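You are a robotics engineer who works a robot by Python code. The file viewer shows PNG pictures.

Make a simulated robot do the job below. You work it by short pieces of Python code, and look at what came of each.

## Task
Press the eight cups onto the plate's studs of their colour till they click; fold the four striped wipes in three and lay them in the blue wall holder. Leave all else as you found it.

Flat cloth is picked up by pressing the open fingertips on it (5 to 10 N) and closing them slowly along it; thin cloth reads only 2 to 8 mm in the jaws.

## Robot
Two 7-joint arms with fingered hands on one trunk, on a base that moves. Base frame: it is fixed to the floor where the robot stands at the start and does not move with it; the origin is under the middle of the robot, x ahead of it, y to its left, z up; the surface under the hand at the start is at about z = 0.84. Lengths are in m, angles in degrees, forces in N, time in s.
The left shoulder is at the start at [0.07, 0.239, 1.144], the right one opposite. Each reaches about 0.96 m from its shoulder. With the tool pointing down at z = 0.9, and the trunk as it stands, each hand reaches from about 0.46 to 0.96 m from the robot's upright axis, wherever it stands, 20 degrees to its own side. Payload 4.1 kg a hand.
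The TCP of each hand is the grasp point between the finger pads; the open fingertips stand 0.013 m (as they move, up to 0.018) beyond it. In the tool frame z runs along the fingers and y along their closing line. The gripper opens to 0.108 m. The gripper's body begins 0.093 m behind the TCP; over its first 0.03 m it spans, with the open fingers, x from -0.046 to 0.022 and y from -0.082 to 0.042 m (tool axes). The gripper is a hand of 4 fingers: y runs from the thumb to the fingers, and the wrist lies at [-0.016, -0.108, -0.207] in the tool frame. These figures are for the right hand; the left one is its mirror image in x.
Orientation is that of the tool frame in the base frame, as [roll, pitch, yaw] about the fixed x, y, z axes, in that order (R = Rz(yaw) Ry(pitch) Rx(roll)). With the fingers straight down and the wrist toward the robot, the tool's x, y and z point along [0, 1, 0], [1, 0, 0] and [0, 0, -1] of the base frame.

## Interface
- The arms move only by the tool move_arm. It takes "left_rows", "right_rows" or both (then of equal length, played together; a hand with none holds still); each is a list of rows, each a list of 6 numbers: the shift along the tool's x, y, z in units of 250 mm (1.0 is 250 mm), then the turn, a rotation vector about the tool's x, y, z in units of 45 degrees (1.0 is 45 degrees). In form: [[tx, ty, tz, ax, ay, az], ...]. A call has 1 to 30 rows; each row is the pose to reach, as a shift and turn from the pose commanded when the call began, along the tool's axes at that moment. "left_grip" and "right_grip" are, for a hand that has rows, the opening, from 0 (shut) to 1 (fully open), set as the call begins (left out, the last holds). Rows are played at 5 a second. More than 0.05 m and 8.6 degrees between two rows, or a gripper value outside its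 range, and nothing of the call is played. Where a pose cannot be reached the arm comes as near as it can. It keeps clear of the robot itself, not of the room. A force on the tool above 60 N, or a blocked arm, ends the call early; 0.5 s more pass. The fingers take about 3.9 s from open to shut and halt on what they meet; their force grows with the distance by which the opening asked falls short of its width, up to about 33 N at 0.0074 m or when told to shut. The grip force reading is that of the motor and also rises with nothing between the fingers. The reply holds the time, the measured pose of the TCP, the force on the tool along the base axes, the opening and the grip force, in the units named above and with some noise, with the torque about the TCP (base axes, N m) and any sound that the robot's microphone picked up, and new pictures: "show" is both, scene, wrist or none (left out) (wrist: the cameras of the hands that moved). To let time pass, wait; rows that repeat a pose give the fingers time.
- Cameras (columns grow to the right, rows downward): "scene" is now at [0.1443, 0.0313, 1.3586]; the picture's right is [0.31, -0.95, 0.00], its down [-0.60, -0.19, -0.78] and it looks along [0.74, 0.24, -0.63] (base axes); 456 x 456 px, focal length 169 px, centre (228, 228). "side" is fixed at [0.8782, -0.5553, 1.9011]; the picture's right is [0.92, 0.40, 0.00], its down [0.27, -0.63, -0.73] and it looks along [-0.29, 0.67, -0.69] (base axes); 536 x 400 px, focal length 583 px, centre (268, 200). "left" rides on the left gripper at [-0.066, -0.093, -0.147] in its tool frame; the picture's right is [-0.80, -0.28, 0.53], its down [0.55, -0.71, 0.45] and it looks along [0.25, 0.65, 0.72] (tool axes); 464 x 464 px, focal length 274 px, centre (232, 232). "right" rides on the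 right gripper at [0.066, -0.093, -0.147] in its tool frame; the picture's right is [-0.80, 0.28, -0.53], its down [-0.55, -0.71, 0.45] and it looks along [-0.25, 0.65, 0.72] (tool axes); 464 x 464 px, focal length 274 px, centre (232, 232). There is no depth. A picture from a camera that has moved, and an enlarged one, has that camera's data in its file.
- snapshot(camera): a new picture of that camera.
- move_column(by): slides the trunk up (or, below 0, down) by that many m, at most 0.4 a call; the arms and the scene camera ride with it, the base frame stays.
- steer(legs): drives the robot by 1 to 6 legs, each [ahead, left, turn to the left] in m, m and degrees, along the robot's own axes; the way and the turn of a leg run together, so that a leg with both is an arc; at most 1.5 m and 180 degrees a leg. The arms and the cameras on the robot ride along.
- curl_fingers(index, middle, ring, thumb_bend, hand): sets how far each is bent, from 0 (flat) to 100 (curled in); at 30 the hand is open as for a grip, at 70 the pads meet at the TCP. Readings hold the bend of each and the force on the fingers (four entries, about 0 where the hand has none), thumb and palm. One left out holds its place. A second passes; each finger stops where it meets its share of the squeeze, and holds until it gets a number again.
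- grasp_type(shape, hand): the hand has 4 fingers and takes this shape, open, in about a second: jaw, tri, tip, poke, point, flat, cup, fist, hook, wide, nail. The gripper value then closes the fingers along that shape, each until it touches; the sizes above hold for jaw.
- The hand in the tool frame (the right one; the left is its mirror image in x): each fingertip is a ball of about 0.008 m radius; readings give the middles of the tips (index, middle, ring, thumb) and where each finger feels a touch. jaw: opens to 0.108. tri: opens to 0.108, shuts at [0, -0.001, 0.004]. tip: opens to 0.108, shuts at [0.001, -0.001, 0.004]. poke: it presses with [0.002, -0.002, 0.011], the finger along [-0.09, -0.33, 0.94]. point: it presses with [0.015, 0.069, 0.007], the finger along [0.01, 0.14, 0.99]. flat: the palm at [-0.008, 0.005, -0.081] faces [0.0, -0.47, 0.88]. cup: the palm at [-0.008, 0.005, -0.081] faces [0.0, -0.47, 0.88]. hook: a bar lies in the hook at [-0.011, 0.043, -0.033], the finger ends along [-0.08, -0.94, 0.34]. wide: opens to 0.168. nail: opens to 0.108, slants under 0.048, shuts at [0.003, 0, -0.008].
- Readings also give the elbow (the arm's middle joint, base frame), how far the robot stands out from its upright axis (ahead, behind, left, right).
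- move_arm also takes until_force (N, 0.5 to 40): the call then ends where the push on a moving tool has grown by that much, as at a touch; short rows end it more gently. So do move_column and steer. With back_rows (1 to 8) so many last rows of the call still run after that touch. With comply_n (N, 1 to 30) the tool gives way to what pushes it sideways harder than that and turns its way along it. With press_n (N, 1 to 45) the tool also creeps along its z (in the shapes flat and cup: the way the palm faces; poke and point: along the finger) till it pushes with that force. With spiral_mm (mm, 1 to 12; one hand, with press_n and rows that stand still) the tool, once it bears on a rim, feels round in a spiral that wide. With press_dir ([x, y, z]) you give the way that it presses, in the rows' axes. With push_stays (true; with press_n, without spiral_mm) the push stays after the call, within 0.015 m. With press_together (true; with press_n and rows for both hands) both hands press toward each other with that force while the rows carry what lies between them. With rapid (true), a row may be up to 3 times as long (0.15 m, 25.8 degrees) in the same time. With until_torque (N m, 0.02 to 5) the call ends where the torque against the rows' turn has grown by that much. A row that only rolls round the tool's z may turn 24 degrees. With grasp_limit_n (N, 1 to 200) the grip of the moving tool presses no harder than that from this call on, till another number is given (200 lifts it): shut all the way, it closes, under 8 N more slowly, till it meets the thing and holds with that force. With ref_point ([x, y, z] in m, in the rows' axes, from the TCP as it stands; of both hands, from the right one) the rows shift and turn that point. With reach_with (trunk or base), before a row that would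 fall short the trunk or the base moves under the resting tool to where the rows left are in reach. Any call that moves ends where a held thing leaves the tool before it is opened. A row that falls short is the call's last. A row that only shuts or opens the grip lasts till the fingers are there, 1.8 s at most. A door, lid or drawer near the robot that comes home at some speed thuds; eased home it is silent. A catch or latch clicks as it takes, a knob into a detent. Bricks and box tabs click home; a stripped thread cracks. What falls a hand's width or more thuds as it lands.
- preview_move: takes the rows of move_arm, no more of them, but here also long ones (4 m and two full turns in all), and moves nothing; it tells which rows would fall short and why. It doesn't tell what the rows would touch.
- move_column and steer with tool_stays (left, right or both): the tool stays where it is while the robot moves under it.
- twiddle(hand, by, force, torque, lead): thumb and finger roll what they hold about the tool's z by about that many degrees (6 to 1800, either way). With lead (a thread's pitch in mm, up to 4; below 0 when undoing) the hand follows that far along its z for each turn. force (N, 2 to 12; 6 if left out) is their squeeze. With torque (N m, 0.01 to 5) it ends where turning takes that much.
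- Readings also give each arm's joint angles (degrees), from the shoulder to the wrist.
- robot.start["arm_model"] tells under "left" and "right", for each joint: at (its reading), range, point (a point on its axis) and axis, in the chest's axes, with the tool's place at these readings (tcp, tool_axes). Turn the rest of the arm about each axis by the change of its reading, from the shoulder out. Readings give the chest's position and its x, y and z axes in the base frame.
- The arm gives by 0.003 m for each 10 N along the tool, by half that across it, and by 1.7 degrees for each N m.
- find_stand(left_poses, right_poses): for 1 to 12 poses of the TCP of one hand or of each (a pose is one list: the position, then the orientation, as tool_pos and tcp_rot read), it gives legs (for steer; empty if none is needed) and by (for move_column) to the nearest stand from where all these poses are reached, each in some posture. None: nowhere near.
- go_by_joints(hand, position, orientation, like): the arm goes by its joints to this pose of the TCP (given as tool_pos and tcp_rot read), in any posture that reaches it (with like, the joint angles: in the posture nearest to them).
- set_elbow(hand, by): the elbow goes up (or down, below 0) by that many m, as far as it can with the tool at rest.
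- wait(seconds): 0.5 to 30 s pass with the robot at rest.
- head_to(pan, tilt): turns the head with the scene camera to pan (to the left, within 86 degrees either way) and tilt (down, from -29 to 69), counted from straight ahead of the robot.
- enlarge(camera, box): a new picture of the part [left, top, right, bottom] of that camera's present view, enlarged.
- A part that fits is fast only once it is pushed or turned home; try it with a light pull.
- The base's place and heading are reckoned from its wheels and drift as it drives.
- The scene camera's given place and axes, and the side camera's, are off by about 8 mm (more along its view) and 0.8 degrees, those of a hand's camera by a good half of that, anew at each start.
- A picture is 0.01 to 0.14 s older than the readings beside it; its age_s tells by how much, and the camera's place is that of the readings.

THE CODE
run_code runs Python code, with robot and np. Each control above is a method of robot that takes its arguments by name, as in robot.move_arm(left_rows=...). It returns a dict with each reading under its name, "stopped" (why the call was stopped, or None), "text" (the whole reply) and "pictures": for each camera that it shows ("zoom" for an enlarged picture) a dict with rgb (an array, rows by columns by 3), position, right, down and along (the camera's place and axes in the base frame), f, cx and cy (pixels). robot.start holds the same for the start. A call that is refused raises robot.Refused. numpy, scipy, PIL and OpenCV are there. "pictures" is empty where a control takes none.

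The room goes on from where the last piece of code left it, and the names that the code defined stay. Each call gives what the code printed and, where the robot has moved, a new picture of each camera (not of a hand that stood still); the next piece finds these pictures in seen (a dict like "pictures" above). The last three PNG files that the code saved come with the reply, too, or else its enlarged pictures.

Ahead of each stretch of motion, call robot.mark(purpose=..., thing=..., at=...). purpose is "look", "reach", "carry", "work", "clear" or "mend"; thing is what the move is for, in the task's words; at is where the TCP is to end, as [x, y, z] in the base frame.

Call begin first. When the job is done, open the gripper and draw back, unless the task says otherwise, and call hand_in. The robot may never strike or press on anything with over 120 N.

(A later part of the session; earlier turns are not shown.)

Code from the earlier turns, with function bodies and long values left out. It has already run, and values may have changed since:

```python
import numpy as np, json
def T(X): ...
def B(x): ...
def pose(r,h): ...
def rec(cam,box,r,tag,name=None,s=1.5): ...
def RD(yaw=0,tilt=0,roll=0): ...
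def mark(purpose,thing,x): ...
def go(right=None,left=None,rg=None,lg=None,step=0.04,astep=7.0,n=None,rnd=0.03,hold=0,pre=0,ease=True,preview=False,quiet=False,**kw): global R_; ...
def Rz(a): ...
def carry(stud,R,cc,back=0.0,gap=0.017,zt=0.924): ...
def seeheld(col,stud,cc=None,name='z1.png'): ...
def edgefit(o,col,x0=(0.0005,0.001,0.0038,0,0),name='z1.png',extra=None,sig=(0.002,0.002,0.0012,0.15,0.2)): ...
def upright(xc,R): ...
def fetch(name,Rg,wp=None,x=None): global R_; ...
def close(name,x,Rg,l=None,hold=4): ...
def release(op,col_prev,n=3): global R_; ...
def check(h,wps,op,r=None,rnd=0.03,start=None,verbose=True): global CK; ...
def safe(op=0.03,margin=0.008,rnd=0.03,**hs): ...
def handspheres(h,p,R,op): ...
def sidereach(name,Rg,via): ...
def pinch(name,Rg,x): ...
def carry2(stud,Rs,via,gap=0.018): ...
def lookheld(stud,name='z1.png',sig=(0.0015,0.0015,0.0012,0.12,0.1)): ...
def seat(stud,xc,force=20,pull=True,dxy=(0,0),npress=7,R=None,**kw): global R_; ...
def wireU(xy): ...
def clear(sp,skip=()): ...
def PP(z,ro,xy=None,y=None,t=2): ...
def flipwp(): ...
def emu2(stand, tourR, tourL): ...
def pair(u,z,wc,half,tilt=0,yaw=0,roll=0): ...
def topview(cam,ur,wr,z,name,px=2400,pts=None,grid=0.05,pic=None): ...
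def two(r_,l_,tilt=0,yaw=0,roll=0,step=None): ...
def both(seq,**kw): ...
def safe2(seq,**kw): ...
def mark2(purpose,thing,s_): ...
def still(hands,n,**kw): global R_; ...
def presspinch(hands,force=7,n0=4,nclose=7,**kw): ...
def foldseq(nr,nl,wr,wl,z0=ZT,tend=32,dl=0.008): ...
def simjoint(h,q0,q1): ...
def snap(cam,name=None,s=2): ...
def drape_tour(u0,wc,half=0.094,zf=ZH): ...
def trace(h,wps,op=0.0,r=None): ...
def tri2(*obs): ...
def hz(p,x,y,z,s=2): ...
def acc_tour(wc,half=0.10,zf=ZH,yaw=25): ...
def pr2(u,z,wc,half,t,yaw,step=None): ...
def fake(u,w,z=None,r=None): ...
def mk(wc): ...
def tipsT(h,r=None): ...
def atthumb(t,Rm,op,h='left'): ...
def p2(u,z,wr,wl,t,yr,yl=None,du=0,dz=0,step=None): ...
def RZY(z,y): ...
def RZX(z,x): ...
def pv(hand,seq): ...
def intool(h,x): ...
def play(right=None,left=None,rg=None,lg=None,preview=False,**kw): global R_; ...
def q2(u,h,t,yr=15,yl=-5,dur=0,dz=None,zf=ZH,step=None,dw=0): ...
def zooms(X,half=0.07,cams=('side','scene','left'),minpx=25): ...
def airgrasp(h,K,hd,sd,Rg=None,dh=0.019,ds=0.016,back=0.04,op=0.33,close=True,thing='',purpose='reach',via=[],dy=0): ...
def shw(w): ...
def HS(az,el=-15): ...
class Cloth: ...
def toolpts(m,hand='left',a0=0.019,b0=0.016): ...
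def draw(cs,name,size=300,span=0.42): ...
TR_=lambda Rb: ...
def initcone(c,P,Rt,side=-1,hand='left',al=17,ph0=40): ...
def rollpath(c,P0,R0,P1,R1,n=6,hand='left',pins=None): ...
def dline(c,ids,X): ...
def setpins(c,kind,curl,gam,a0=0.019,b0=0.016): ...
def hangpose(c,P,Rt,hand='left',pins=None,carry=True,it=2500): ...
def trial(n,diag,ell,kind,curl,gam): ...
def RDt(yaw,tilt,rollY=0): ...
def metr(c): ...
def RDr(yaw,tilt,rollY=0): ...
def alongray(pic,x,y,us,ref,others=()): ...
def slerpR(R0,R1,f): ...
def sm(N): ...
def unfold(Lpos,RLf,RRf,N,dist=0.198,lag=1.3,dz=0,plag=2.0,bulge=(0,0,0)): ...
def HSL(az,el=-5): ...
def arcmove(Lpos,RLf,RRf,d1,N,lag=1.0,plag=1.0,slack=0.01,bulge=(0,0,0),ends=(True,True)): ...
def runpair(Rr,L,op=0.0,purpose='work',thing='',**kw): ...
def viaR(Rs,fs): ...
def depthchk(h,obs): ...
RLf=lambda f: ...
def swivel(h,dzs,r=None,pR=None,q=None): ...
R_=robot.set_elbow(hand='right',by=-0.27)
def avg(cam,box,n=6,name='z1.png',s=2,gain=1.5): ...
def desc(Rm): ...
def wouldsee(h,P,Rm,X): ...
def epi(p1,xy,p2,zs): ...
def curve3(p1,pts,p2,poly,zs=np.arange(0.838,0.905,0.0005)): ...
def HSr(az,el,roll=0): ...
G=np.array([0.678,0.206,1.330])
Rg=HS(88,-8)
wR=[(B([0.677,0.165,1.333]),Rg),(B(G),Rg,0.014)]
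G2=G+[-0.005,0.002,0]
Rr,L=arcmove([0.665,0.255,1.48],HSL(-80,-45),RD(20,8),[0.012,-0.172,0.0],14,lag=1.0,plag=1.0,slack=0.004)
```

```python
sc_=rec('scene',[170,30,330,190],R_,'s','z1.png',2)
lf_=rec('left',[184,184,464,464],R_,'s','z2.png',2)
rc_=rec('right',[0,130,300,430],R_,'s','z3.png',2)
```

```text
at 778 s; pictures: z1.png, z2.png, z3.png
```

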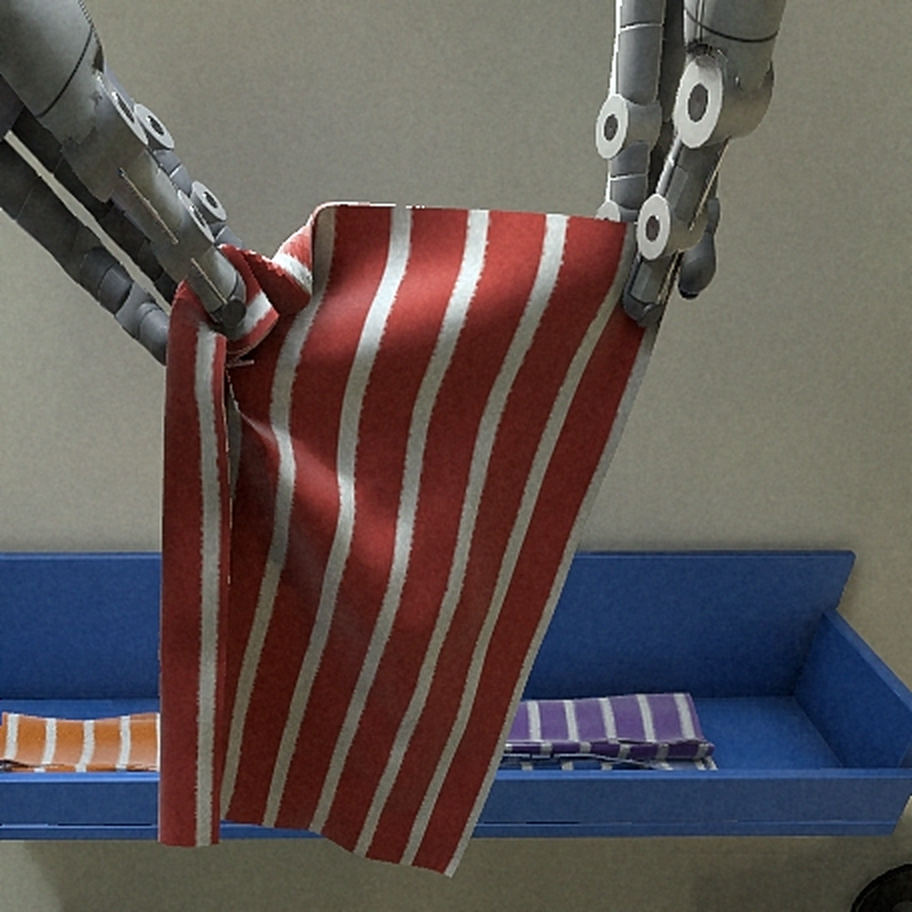

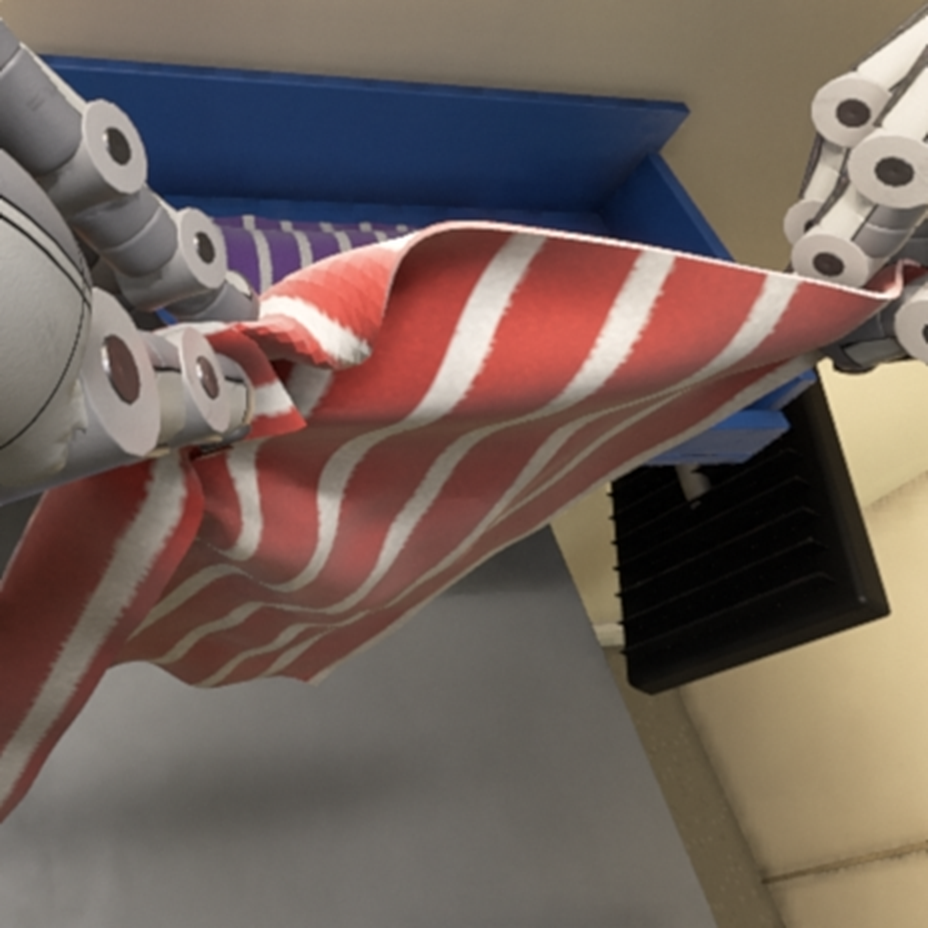

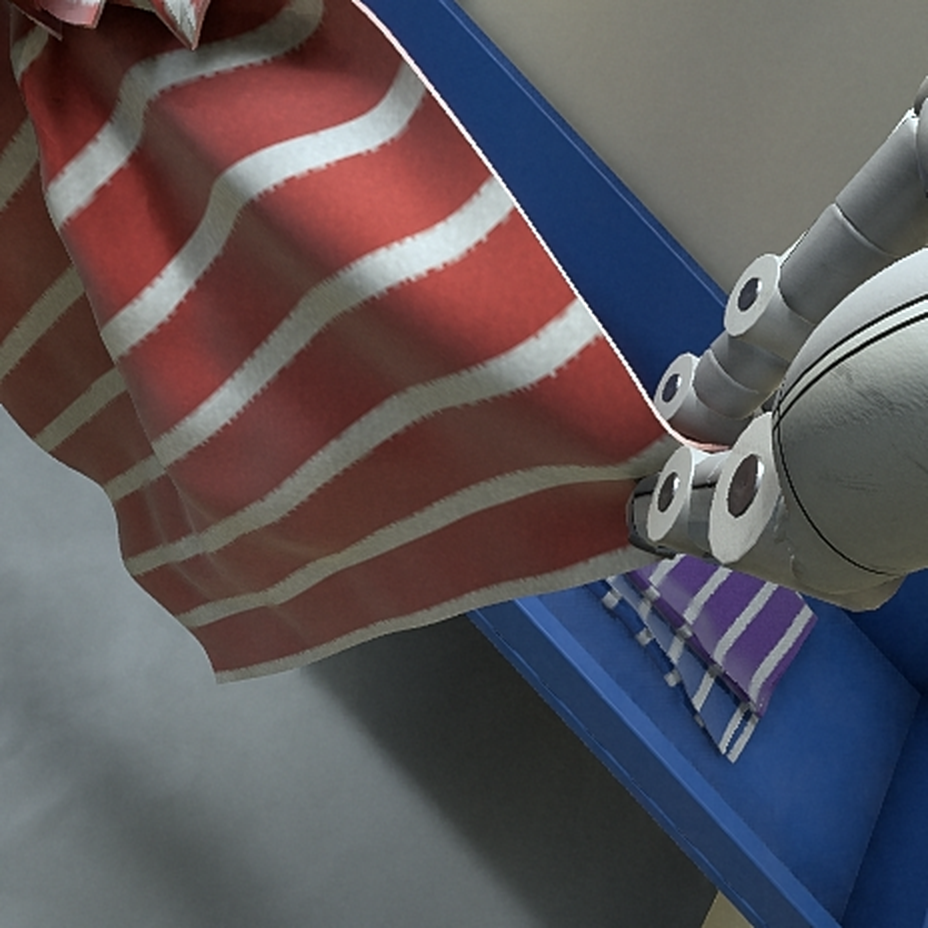

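```python
def RRw(f):
    y=20+f*(172-20); return RD(y,np.interp(y,[20,80,125,172],[8,-4,-21,-32]))
pL,RL0=pose(R_,'left'); pR,_=pose(R_,'right'); pL=T(pL); pR=T(pR)
d0=pL-pR; r0=np.linalg.norm(d0); d0/=r0; d1=np.array([-0.30,0.42,-0.856]); d1/=np.linalg.norm(d1); om=np.arccos(d0@d1)
Rr=[];L=[]
for f in sm(26):
    g=f**0.9; d=(np.sin((1-g)*om)*d0+np.sin(g*om)*d1)/np.sin(om); r=np.interp(f,[0,0.3,0.6,1],[r0,0.155,0.147,0.149])
    P=pR*(1-f)+np.array([0.695,0.115,1.52])*f+np.array([-0.015,0,0])*np.sin(np.pi*f)
    Rr.append((B(P),RRw(f))); L.append((B(P+r*d),slerpR(RL0,HSL(-105,-18),f)))
print(T(L[-1][0]))
runpair(Rr,L,thing='red wipe')
```

```text
[0.6503 0.1776 1.3924]
right arm (0.2323, 'wall', [0.675, 0.104, 1.505]) hand (0.2563, 'wall', [0.675, 0.104, 1.505]) ikerr 0.0 q [ 133.   32. -101.   47.  140. -110. -129.]
left arm (0.2488, 'holder lip', [0.65, 0.178, 1.392]) hand (0.1815, 'holder lip', [0.65, 0.178, 1.392]) ikerr 0.0 q [ 94.  64. -87. 116.  61.  -3. 120.]
t=783.9 stopped=None
 right: T=[0.6953 0.1156 1.5197] y=[-0.838  0.116 -0.533] z=[ 0.528 -0.071 -0.846] F=[-0.7 -0.4 -1.9] open=0.0 gf=15.4 ff=[0.1, 0.0, 0.0, 0.0, 0.0, 0.1] q=[ 128.   36.  -86.   53.  130. -114. -122.]
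 left: T=[0.6513 0.1784 1.3928] y=[ 0.966 -0.26   0.005] z=[-0.246 -0.92  -0.306] F=[2.3 1.3 0.6] open=0.0 gf=14.9 ff=[0.0, 0.1, 0.1, 0.0, 0.0, 0.1] q=[ 93.  64. -86. 116.  58.  -4. 122.]
at 784 s; pictures: scene, right, left, side
```

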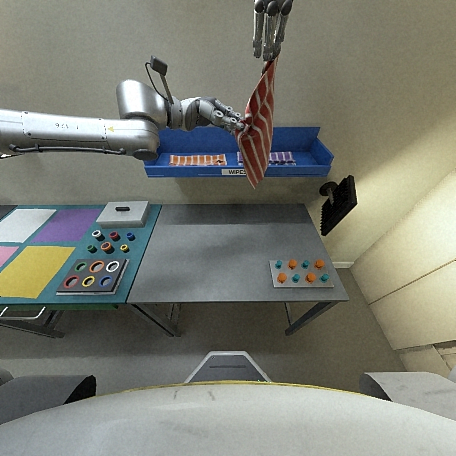

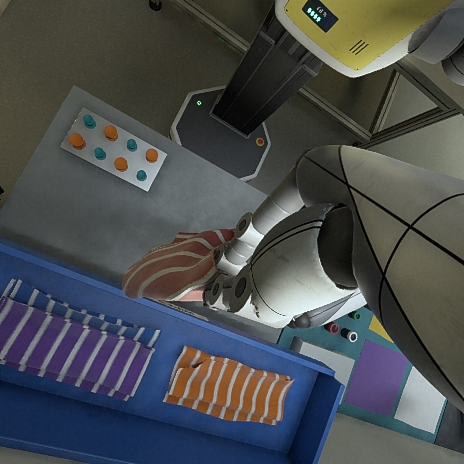

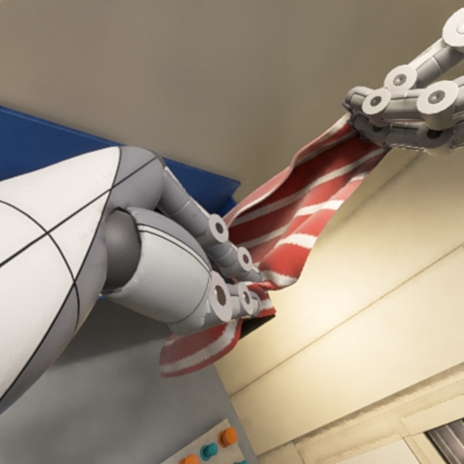

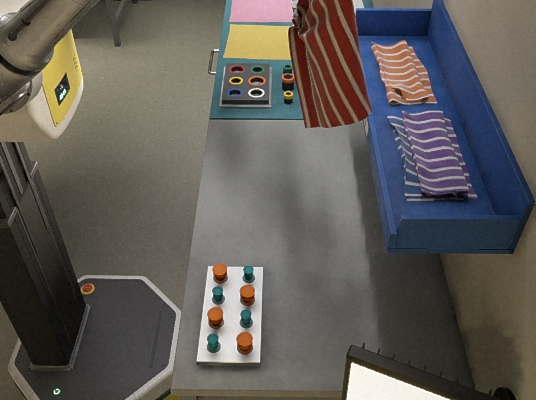

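```python
sc_=rec('scene',[185,45,335,195],R_,'s','z1.png',2)
lf_=rec('left',[130,90,430,390],R_,'s','z2.png',2)
sd_=rec('side',[260,0,400,140],R_,'s','z3.png',2)
```

```text
at 785 s; pictures: z1.png, z2.png, z3.png
```

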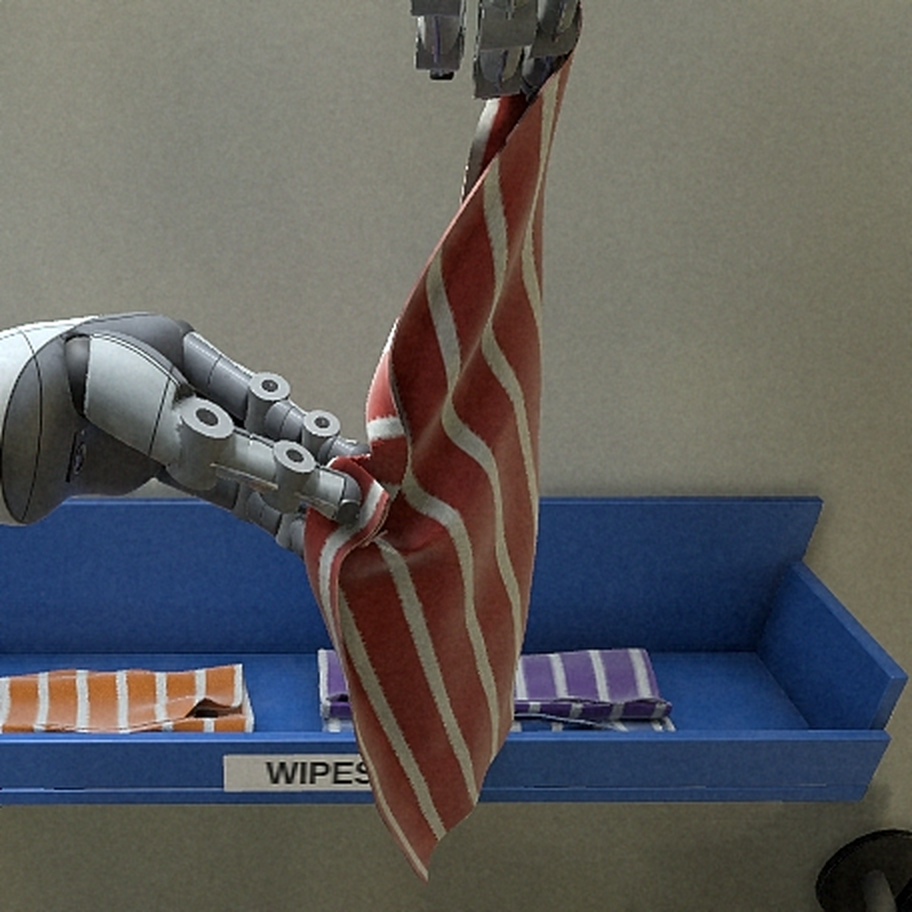

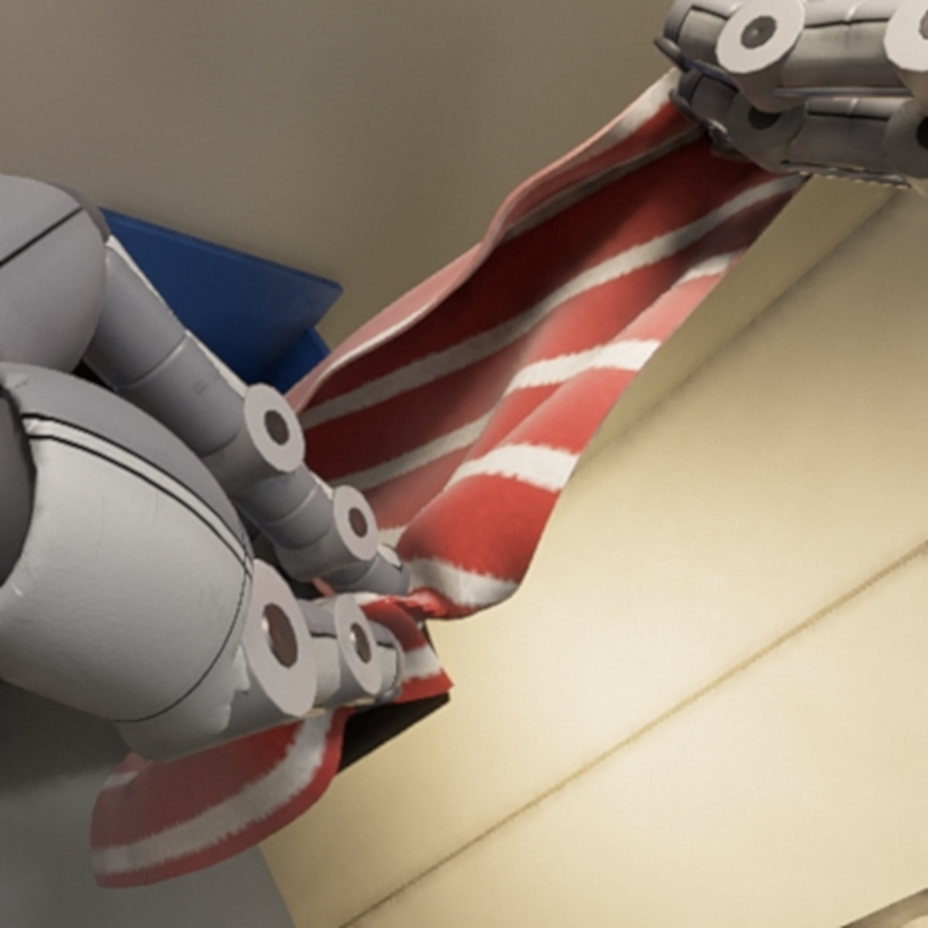

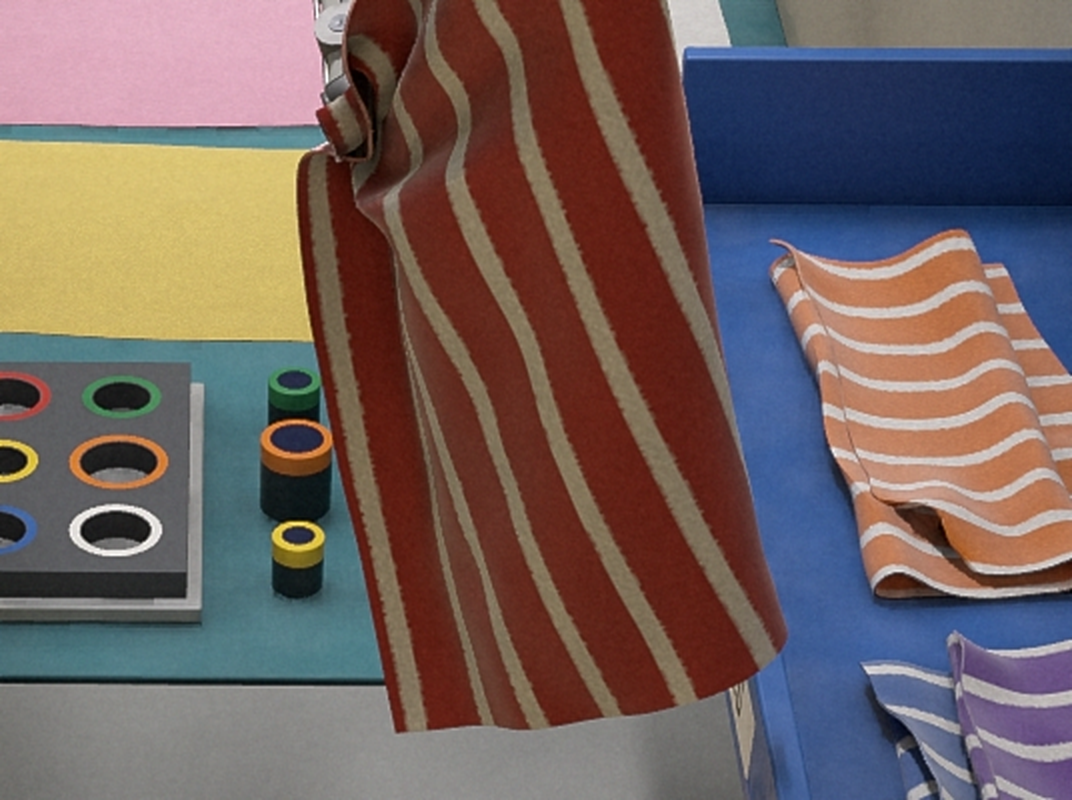

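```python
wL=[(B([0.660,0.212,1.392]),HSL(-105,-16)),(B([0.662,0.228,1.352]),HSL(-105,-12))]
if safe(op=0.034,left=wL,rnd=0.015):
    mark('clear','red wipe',[0.662,0.228,1.352]); go(left=wL,step=0.018,rnd=0.015,pre=3,lg=0.28)
```

```text
left arm (0.1853, 'holder L', [0.662, 0.228, 1.352]) hand (0.1326, 'holder lip', [0.662, 0.228, 1.352]) ikerr 0.0 q [ 86.  68. -88. 115.  59.   7. 118.]
t=788.3 stopped=None
 left: T=[0.6619 0.2253 1.3516] y=[ 0.965 -0.261 -0.   ] z=[-0.255 -0.943 -0.213] F=[ 0.7  3.  -2.2] open=0.0316 gf=0.1 ff=[0.1, 0.0, 0.0, 0.0, 0.0, 0.1] q=[ 86.  67. -86. 116.  61.   5. 116.]
at 789 s; pictures: scene, left, side
```

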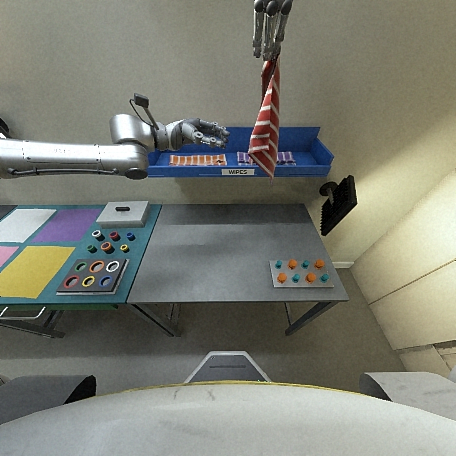

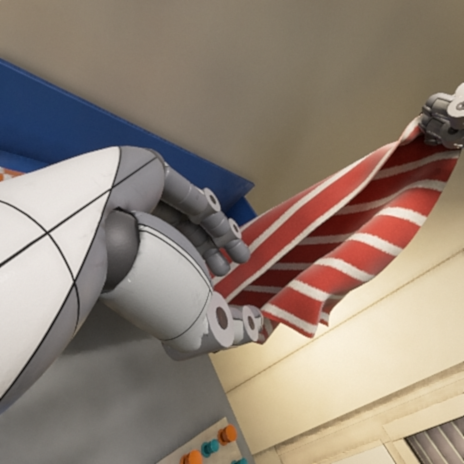

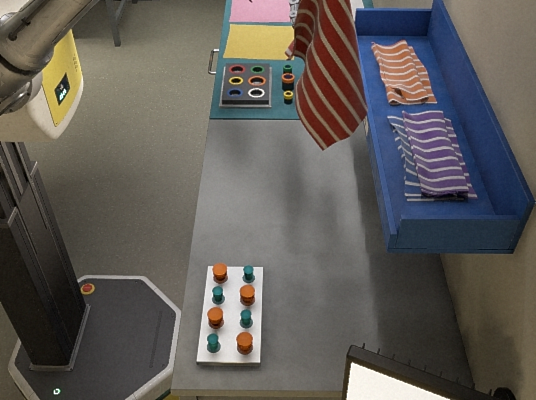

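```python
sc_=rec('scene',[185,45,355,215],R_,'s','z1.png',2)
lf_=rec('left',[134,90,464,420],R_,'s','z2.png',2)
sd_=rec('side',[260,0,420,160],R_,'s','z3.png',2)
```

```text
at 793 s; pictures: z1.png, z2.png, z3.png
```

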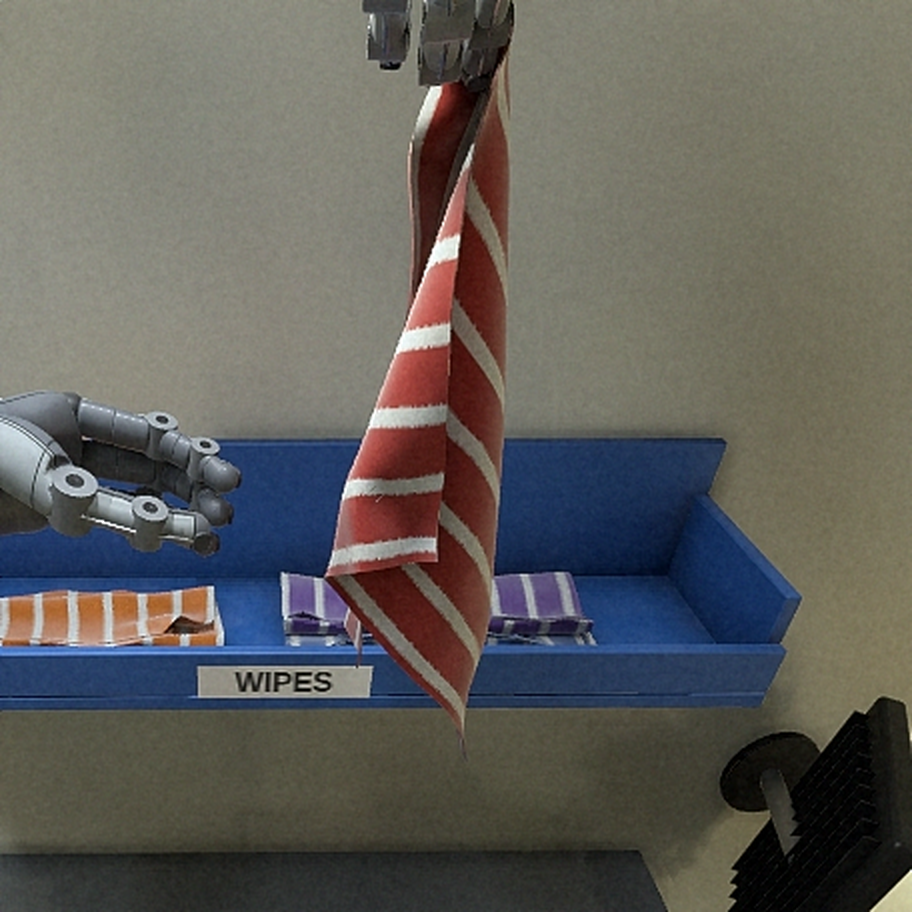

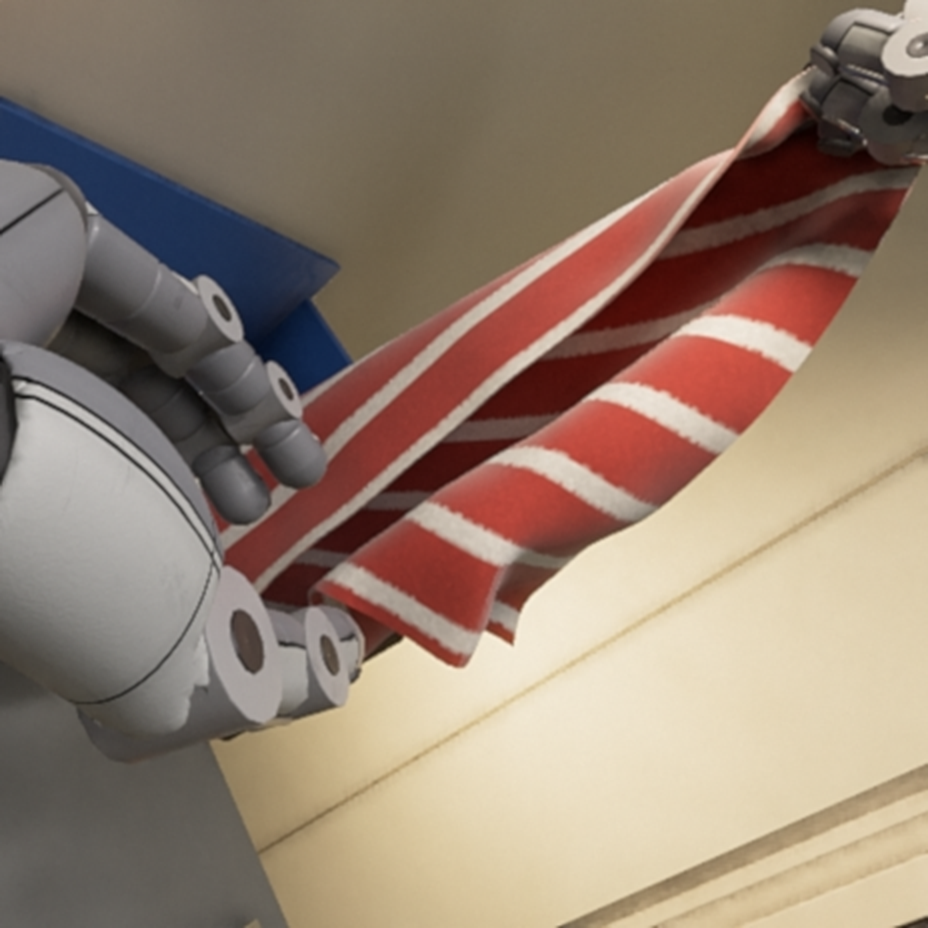

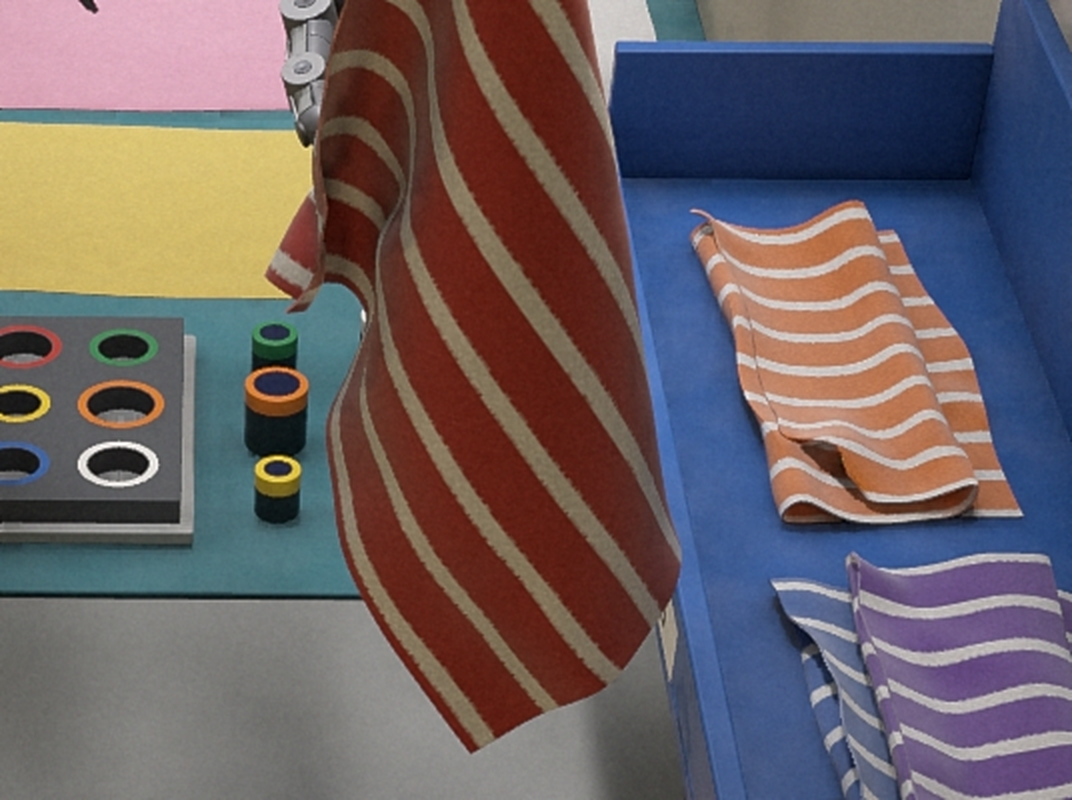

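```python
print('A',tri2((sc_,437,562,2),(sd_,289,311,2),(lf_,513,645,2)))
print('bulge',tri2((sd_,265,275,2),(lf_,465,665,2)))
print('st2 hem',tri2((sc_,441,486,2),(lf_,560,566,2)),'st3',tri2((sc_,446,417,2),(lf_,648,517,2)),'st4',tri2((sc_,450,335,2),(lf_,728,445,2)))
print('fold',tri2((sc_,328,575,2),(lf_,315,592,2)))
print('D',tri2((sc_,464,757,2),(sd_,473,752,2)))
sc2=rec('scene',[235,125,285,175],R_,'s','z1.png',2)
lf2=rec('left',[230,270,350,360],R_,'s','z2.png',2)
sd2=rec('side',[275,15,335,75],R_,'s','z3.png',2)
```

```text
A (array([0.626, 0.107, 1.341]), [0.001, 0.0019, 0.002])
bulge (array([0.622, 0.142, 1.336]), [0.0061, 0.0061])
st2 hem (array([0.641, 0.107, 1.371]), [0.0014, 0.0014]) st3 (array([0.638, 0.111, 1.402]), [0.0005, 0.0005]) st4 (array([0.642, 0.114, 1.433]), [0.0003, 0.0003])
fold (array([0.671, 0.156, 1.313]), [0.0021, 0.0021])
D (array([0.699, 0.048, 1.178]), [0.0023, 0.0023])
at 798 s; pictures: z1.png, z2.png, z3.png
```

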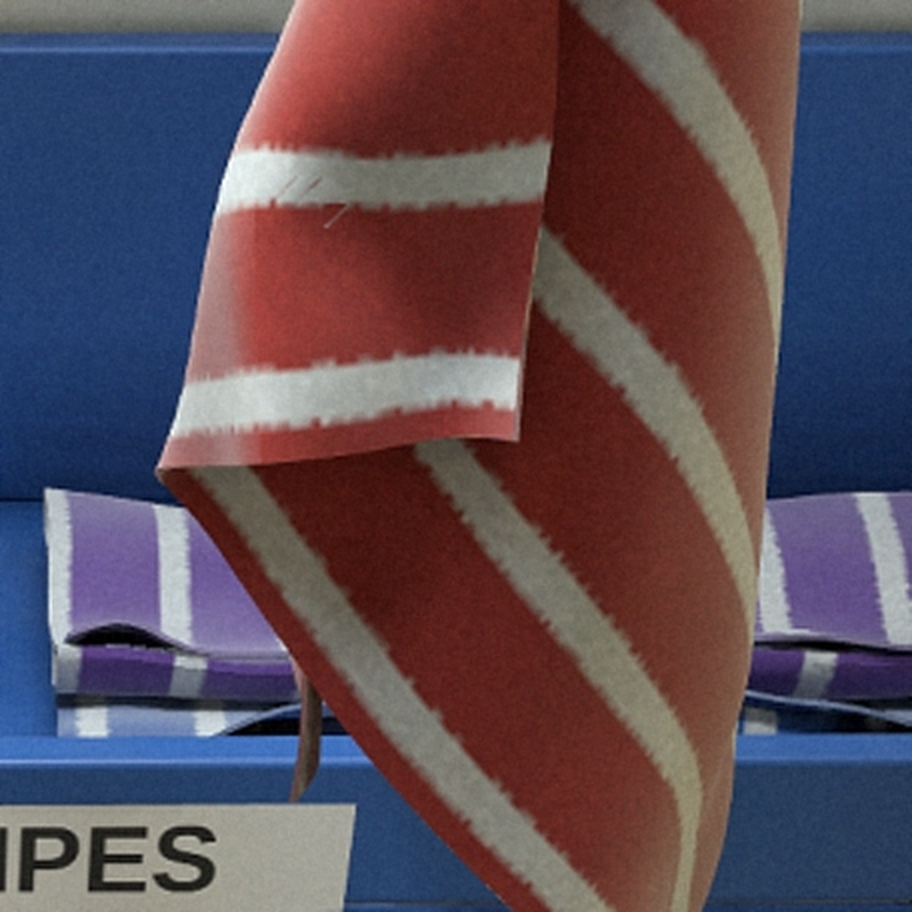

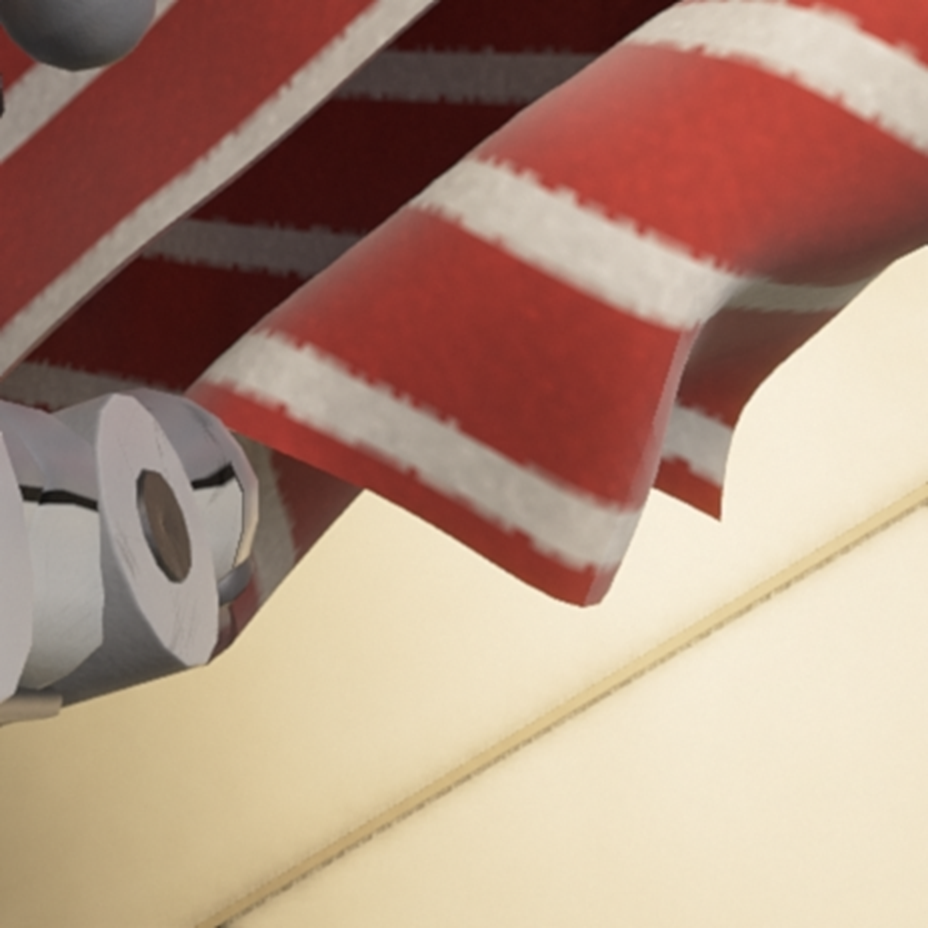

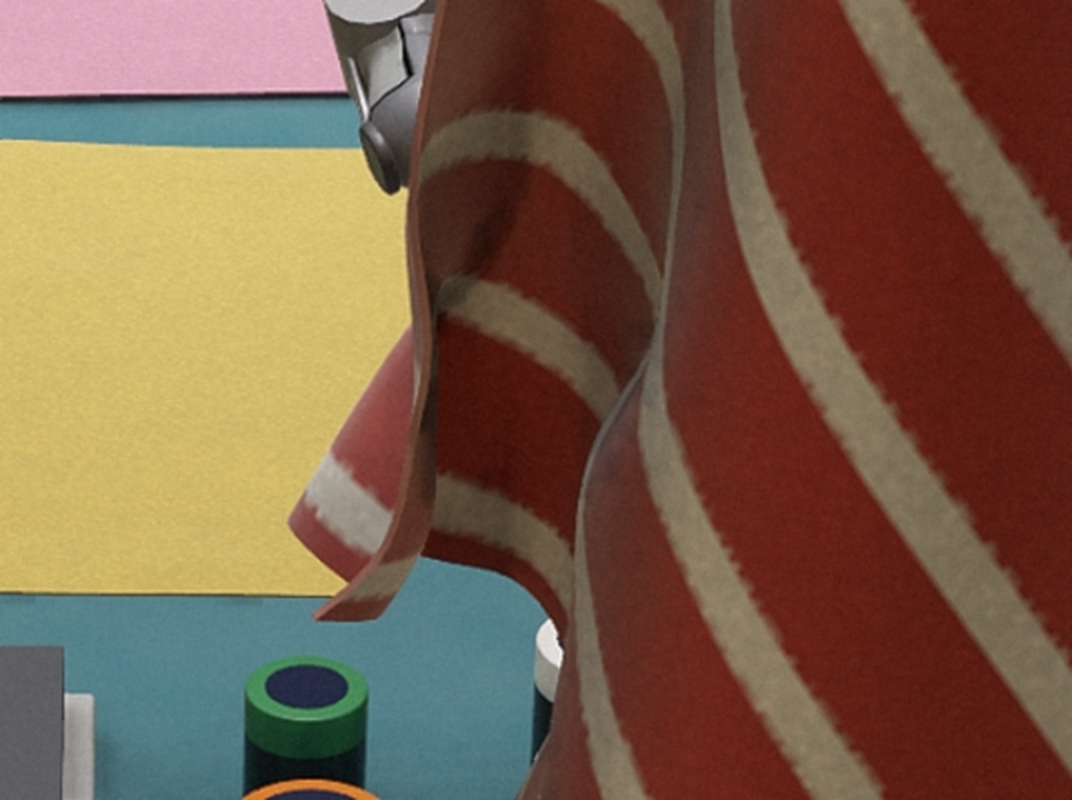

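```python
pL,RL0=pose(R_,'left'); pR,_=pose(R_,'right'); pL=T(pL); pR=T(pR)
Rr=[];L=[]
for f in sm(26):
    P=pR*(1-f)+np.array([0.645,0.095,1.52])*f
    Rr.append((B(P),RD(172-f*170,-32+2*f))); k=f**2
    L.append((B(pL*(1-k)+np.array([0.70,0.205,1.36])*k),slerpR(RL0,HSL(-86,-10),f)))
runpair(Rr,L,thing='red wipe')
```

```text
right arm (0.2519, 'wall', [0.673, 0.107, 1.52]) hand (0.2507, 'wall', [0.654, 0.099, 1.52]) ikerr 0.0 q [ 145.   36. -129.   60.  152.  -90.   30.]
left arm (0.2006, 'holder L', [0.665, 0.224, 1.352]) hand (0.1316, 'holder lip', [0.7, 0.205, 1.36]) ikerr 0.0 q [ 61.  52. -52. 116.  29. -30. 135.]
t=804.6 stopped=None
 right: T=[0.6443 0.092  1.5193] y=[ 0.867  0.025 -0.498] z=[-0.498 -0.016 -0.867] F=[-1.4  1.7  0.8] open=0.0 gf=14.7 ff=[0.0, 0.0, 0.0, 0.0, 0.0, 0.0] q=[ 141.   42. -114.   64.  140.  -93.   38.]
 left: T=[0.6996 0.2039 1.3602] y=[ 0.997  0.072 -0.002] z=[ 0.07  -0.982 -0.175] F=[-0.1  3.4 -2.1] open=0.0316 gf=0.1 ff=[0.0, 0.0, 0.0, 0.0, 0.0, 0.1] q=[ 59.  51. -49. 118.  31. -33. 132.]
at 805 s; pictures: scene, right, left, side
```

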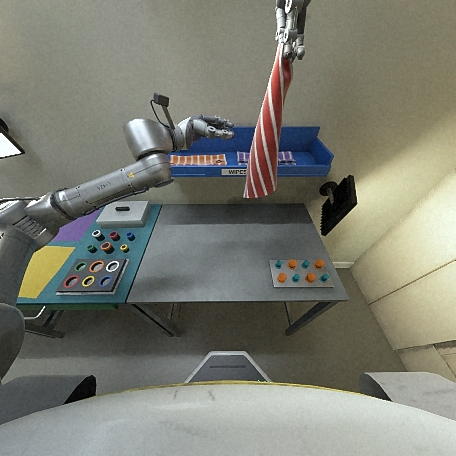

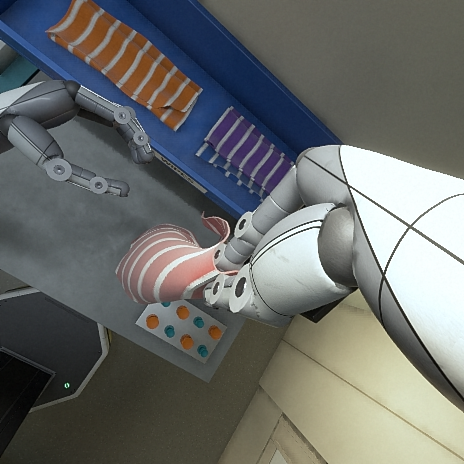

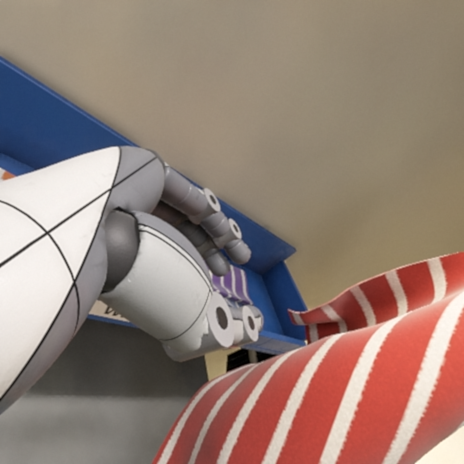

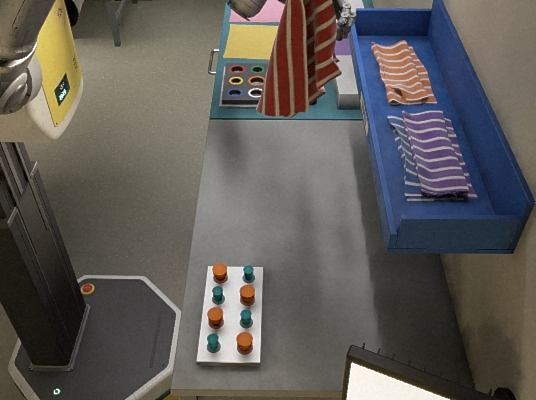

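```python
sc_=rec('scene',[195,35,355,195],R_,'s','z1.png',2)
lf_=rec('left',[184,130,464,410],R_,'s','z2.png',2)
sd_=rec('side',[230,0,390,160],R_,'s','z3.png',2)
```

```text
at 807 s; pictures: z1.png, z2.png, z3.png
```

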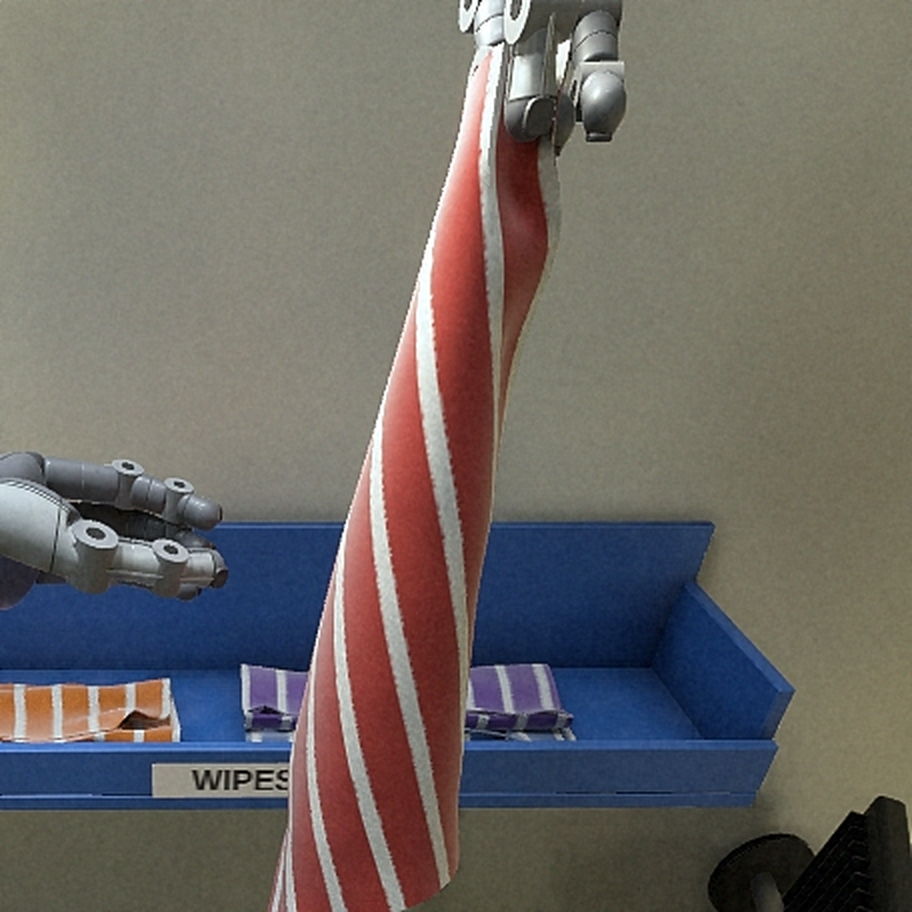

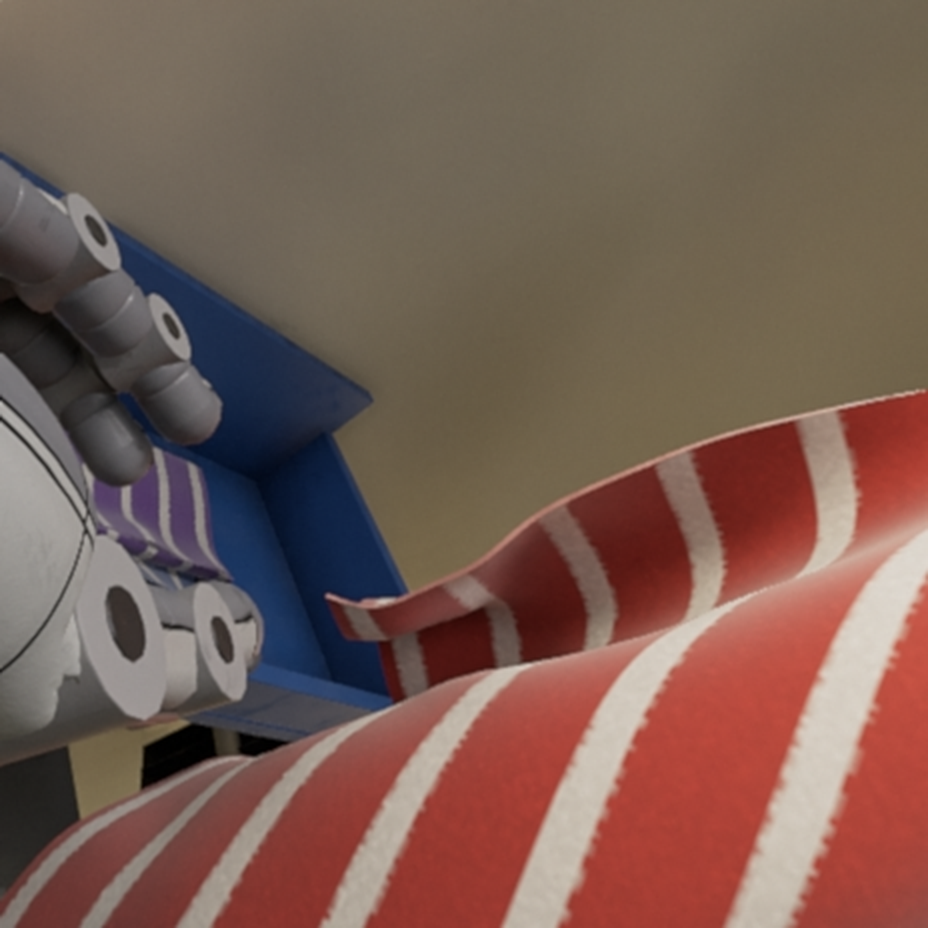

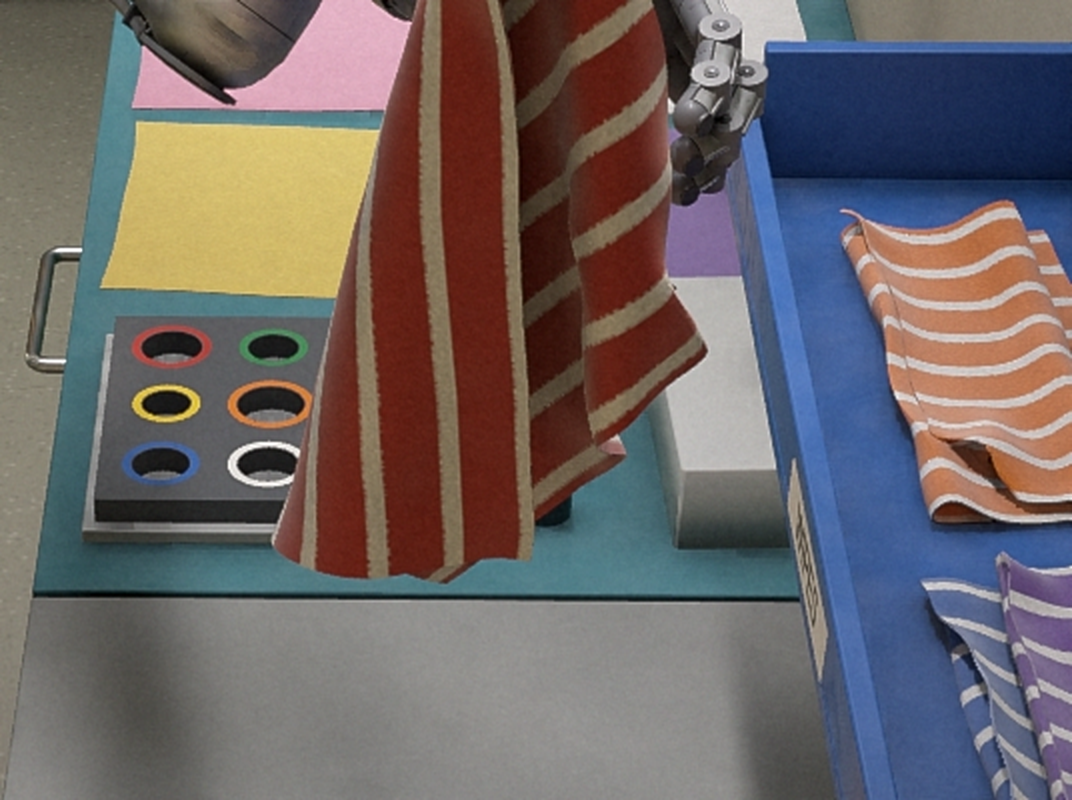

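```python
lf_=rec('left',[270,250,400,380],R_,'s','z1.png',2)
rc_=rec('right',[165,190,255,280],R_,'s','z2.png',2)
```

```text
at 807 s; pictures: z1.png, z2.png
```

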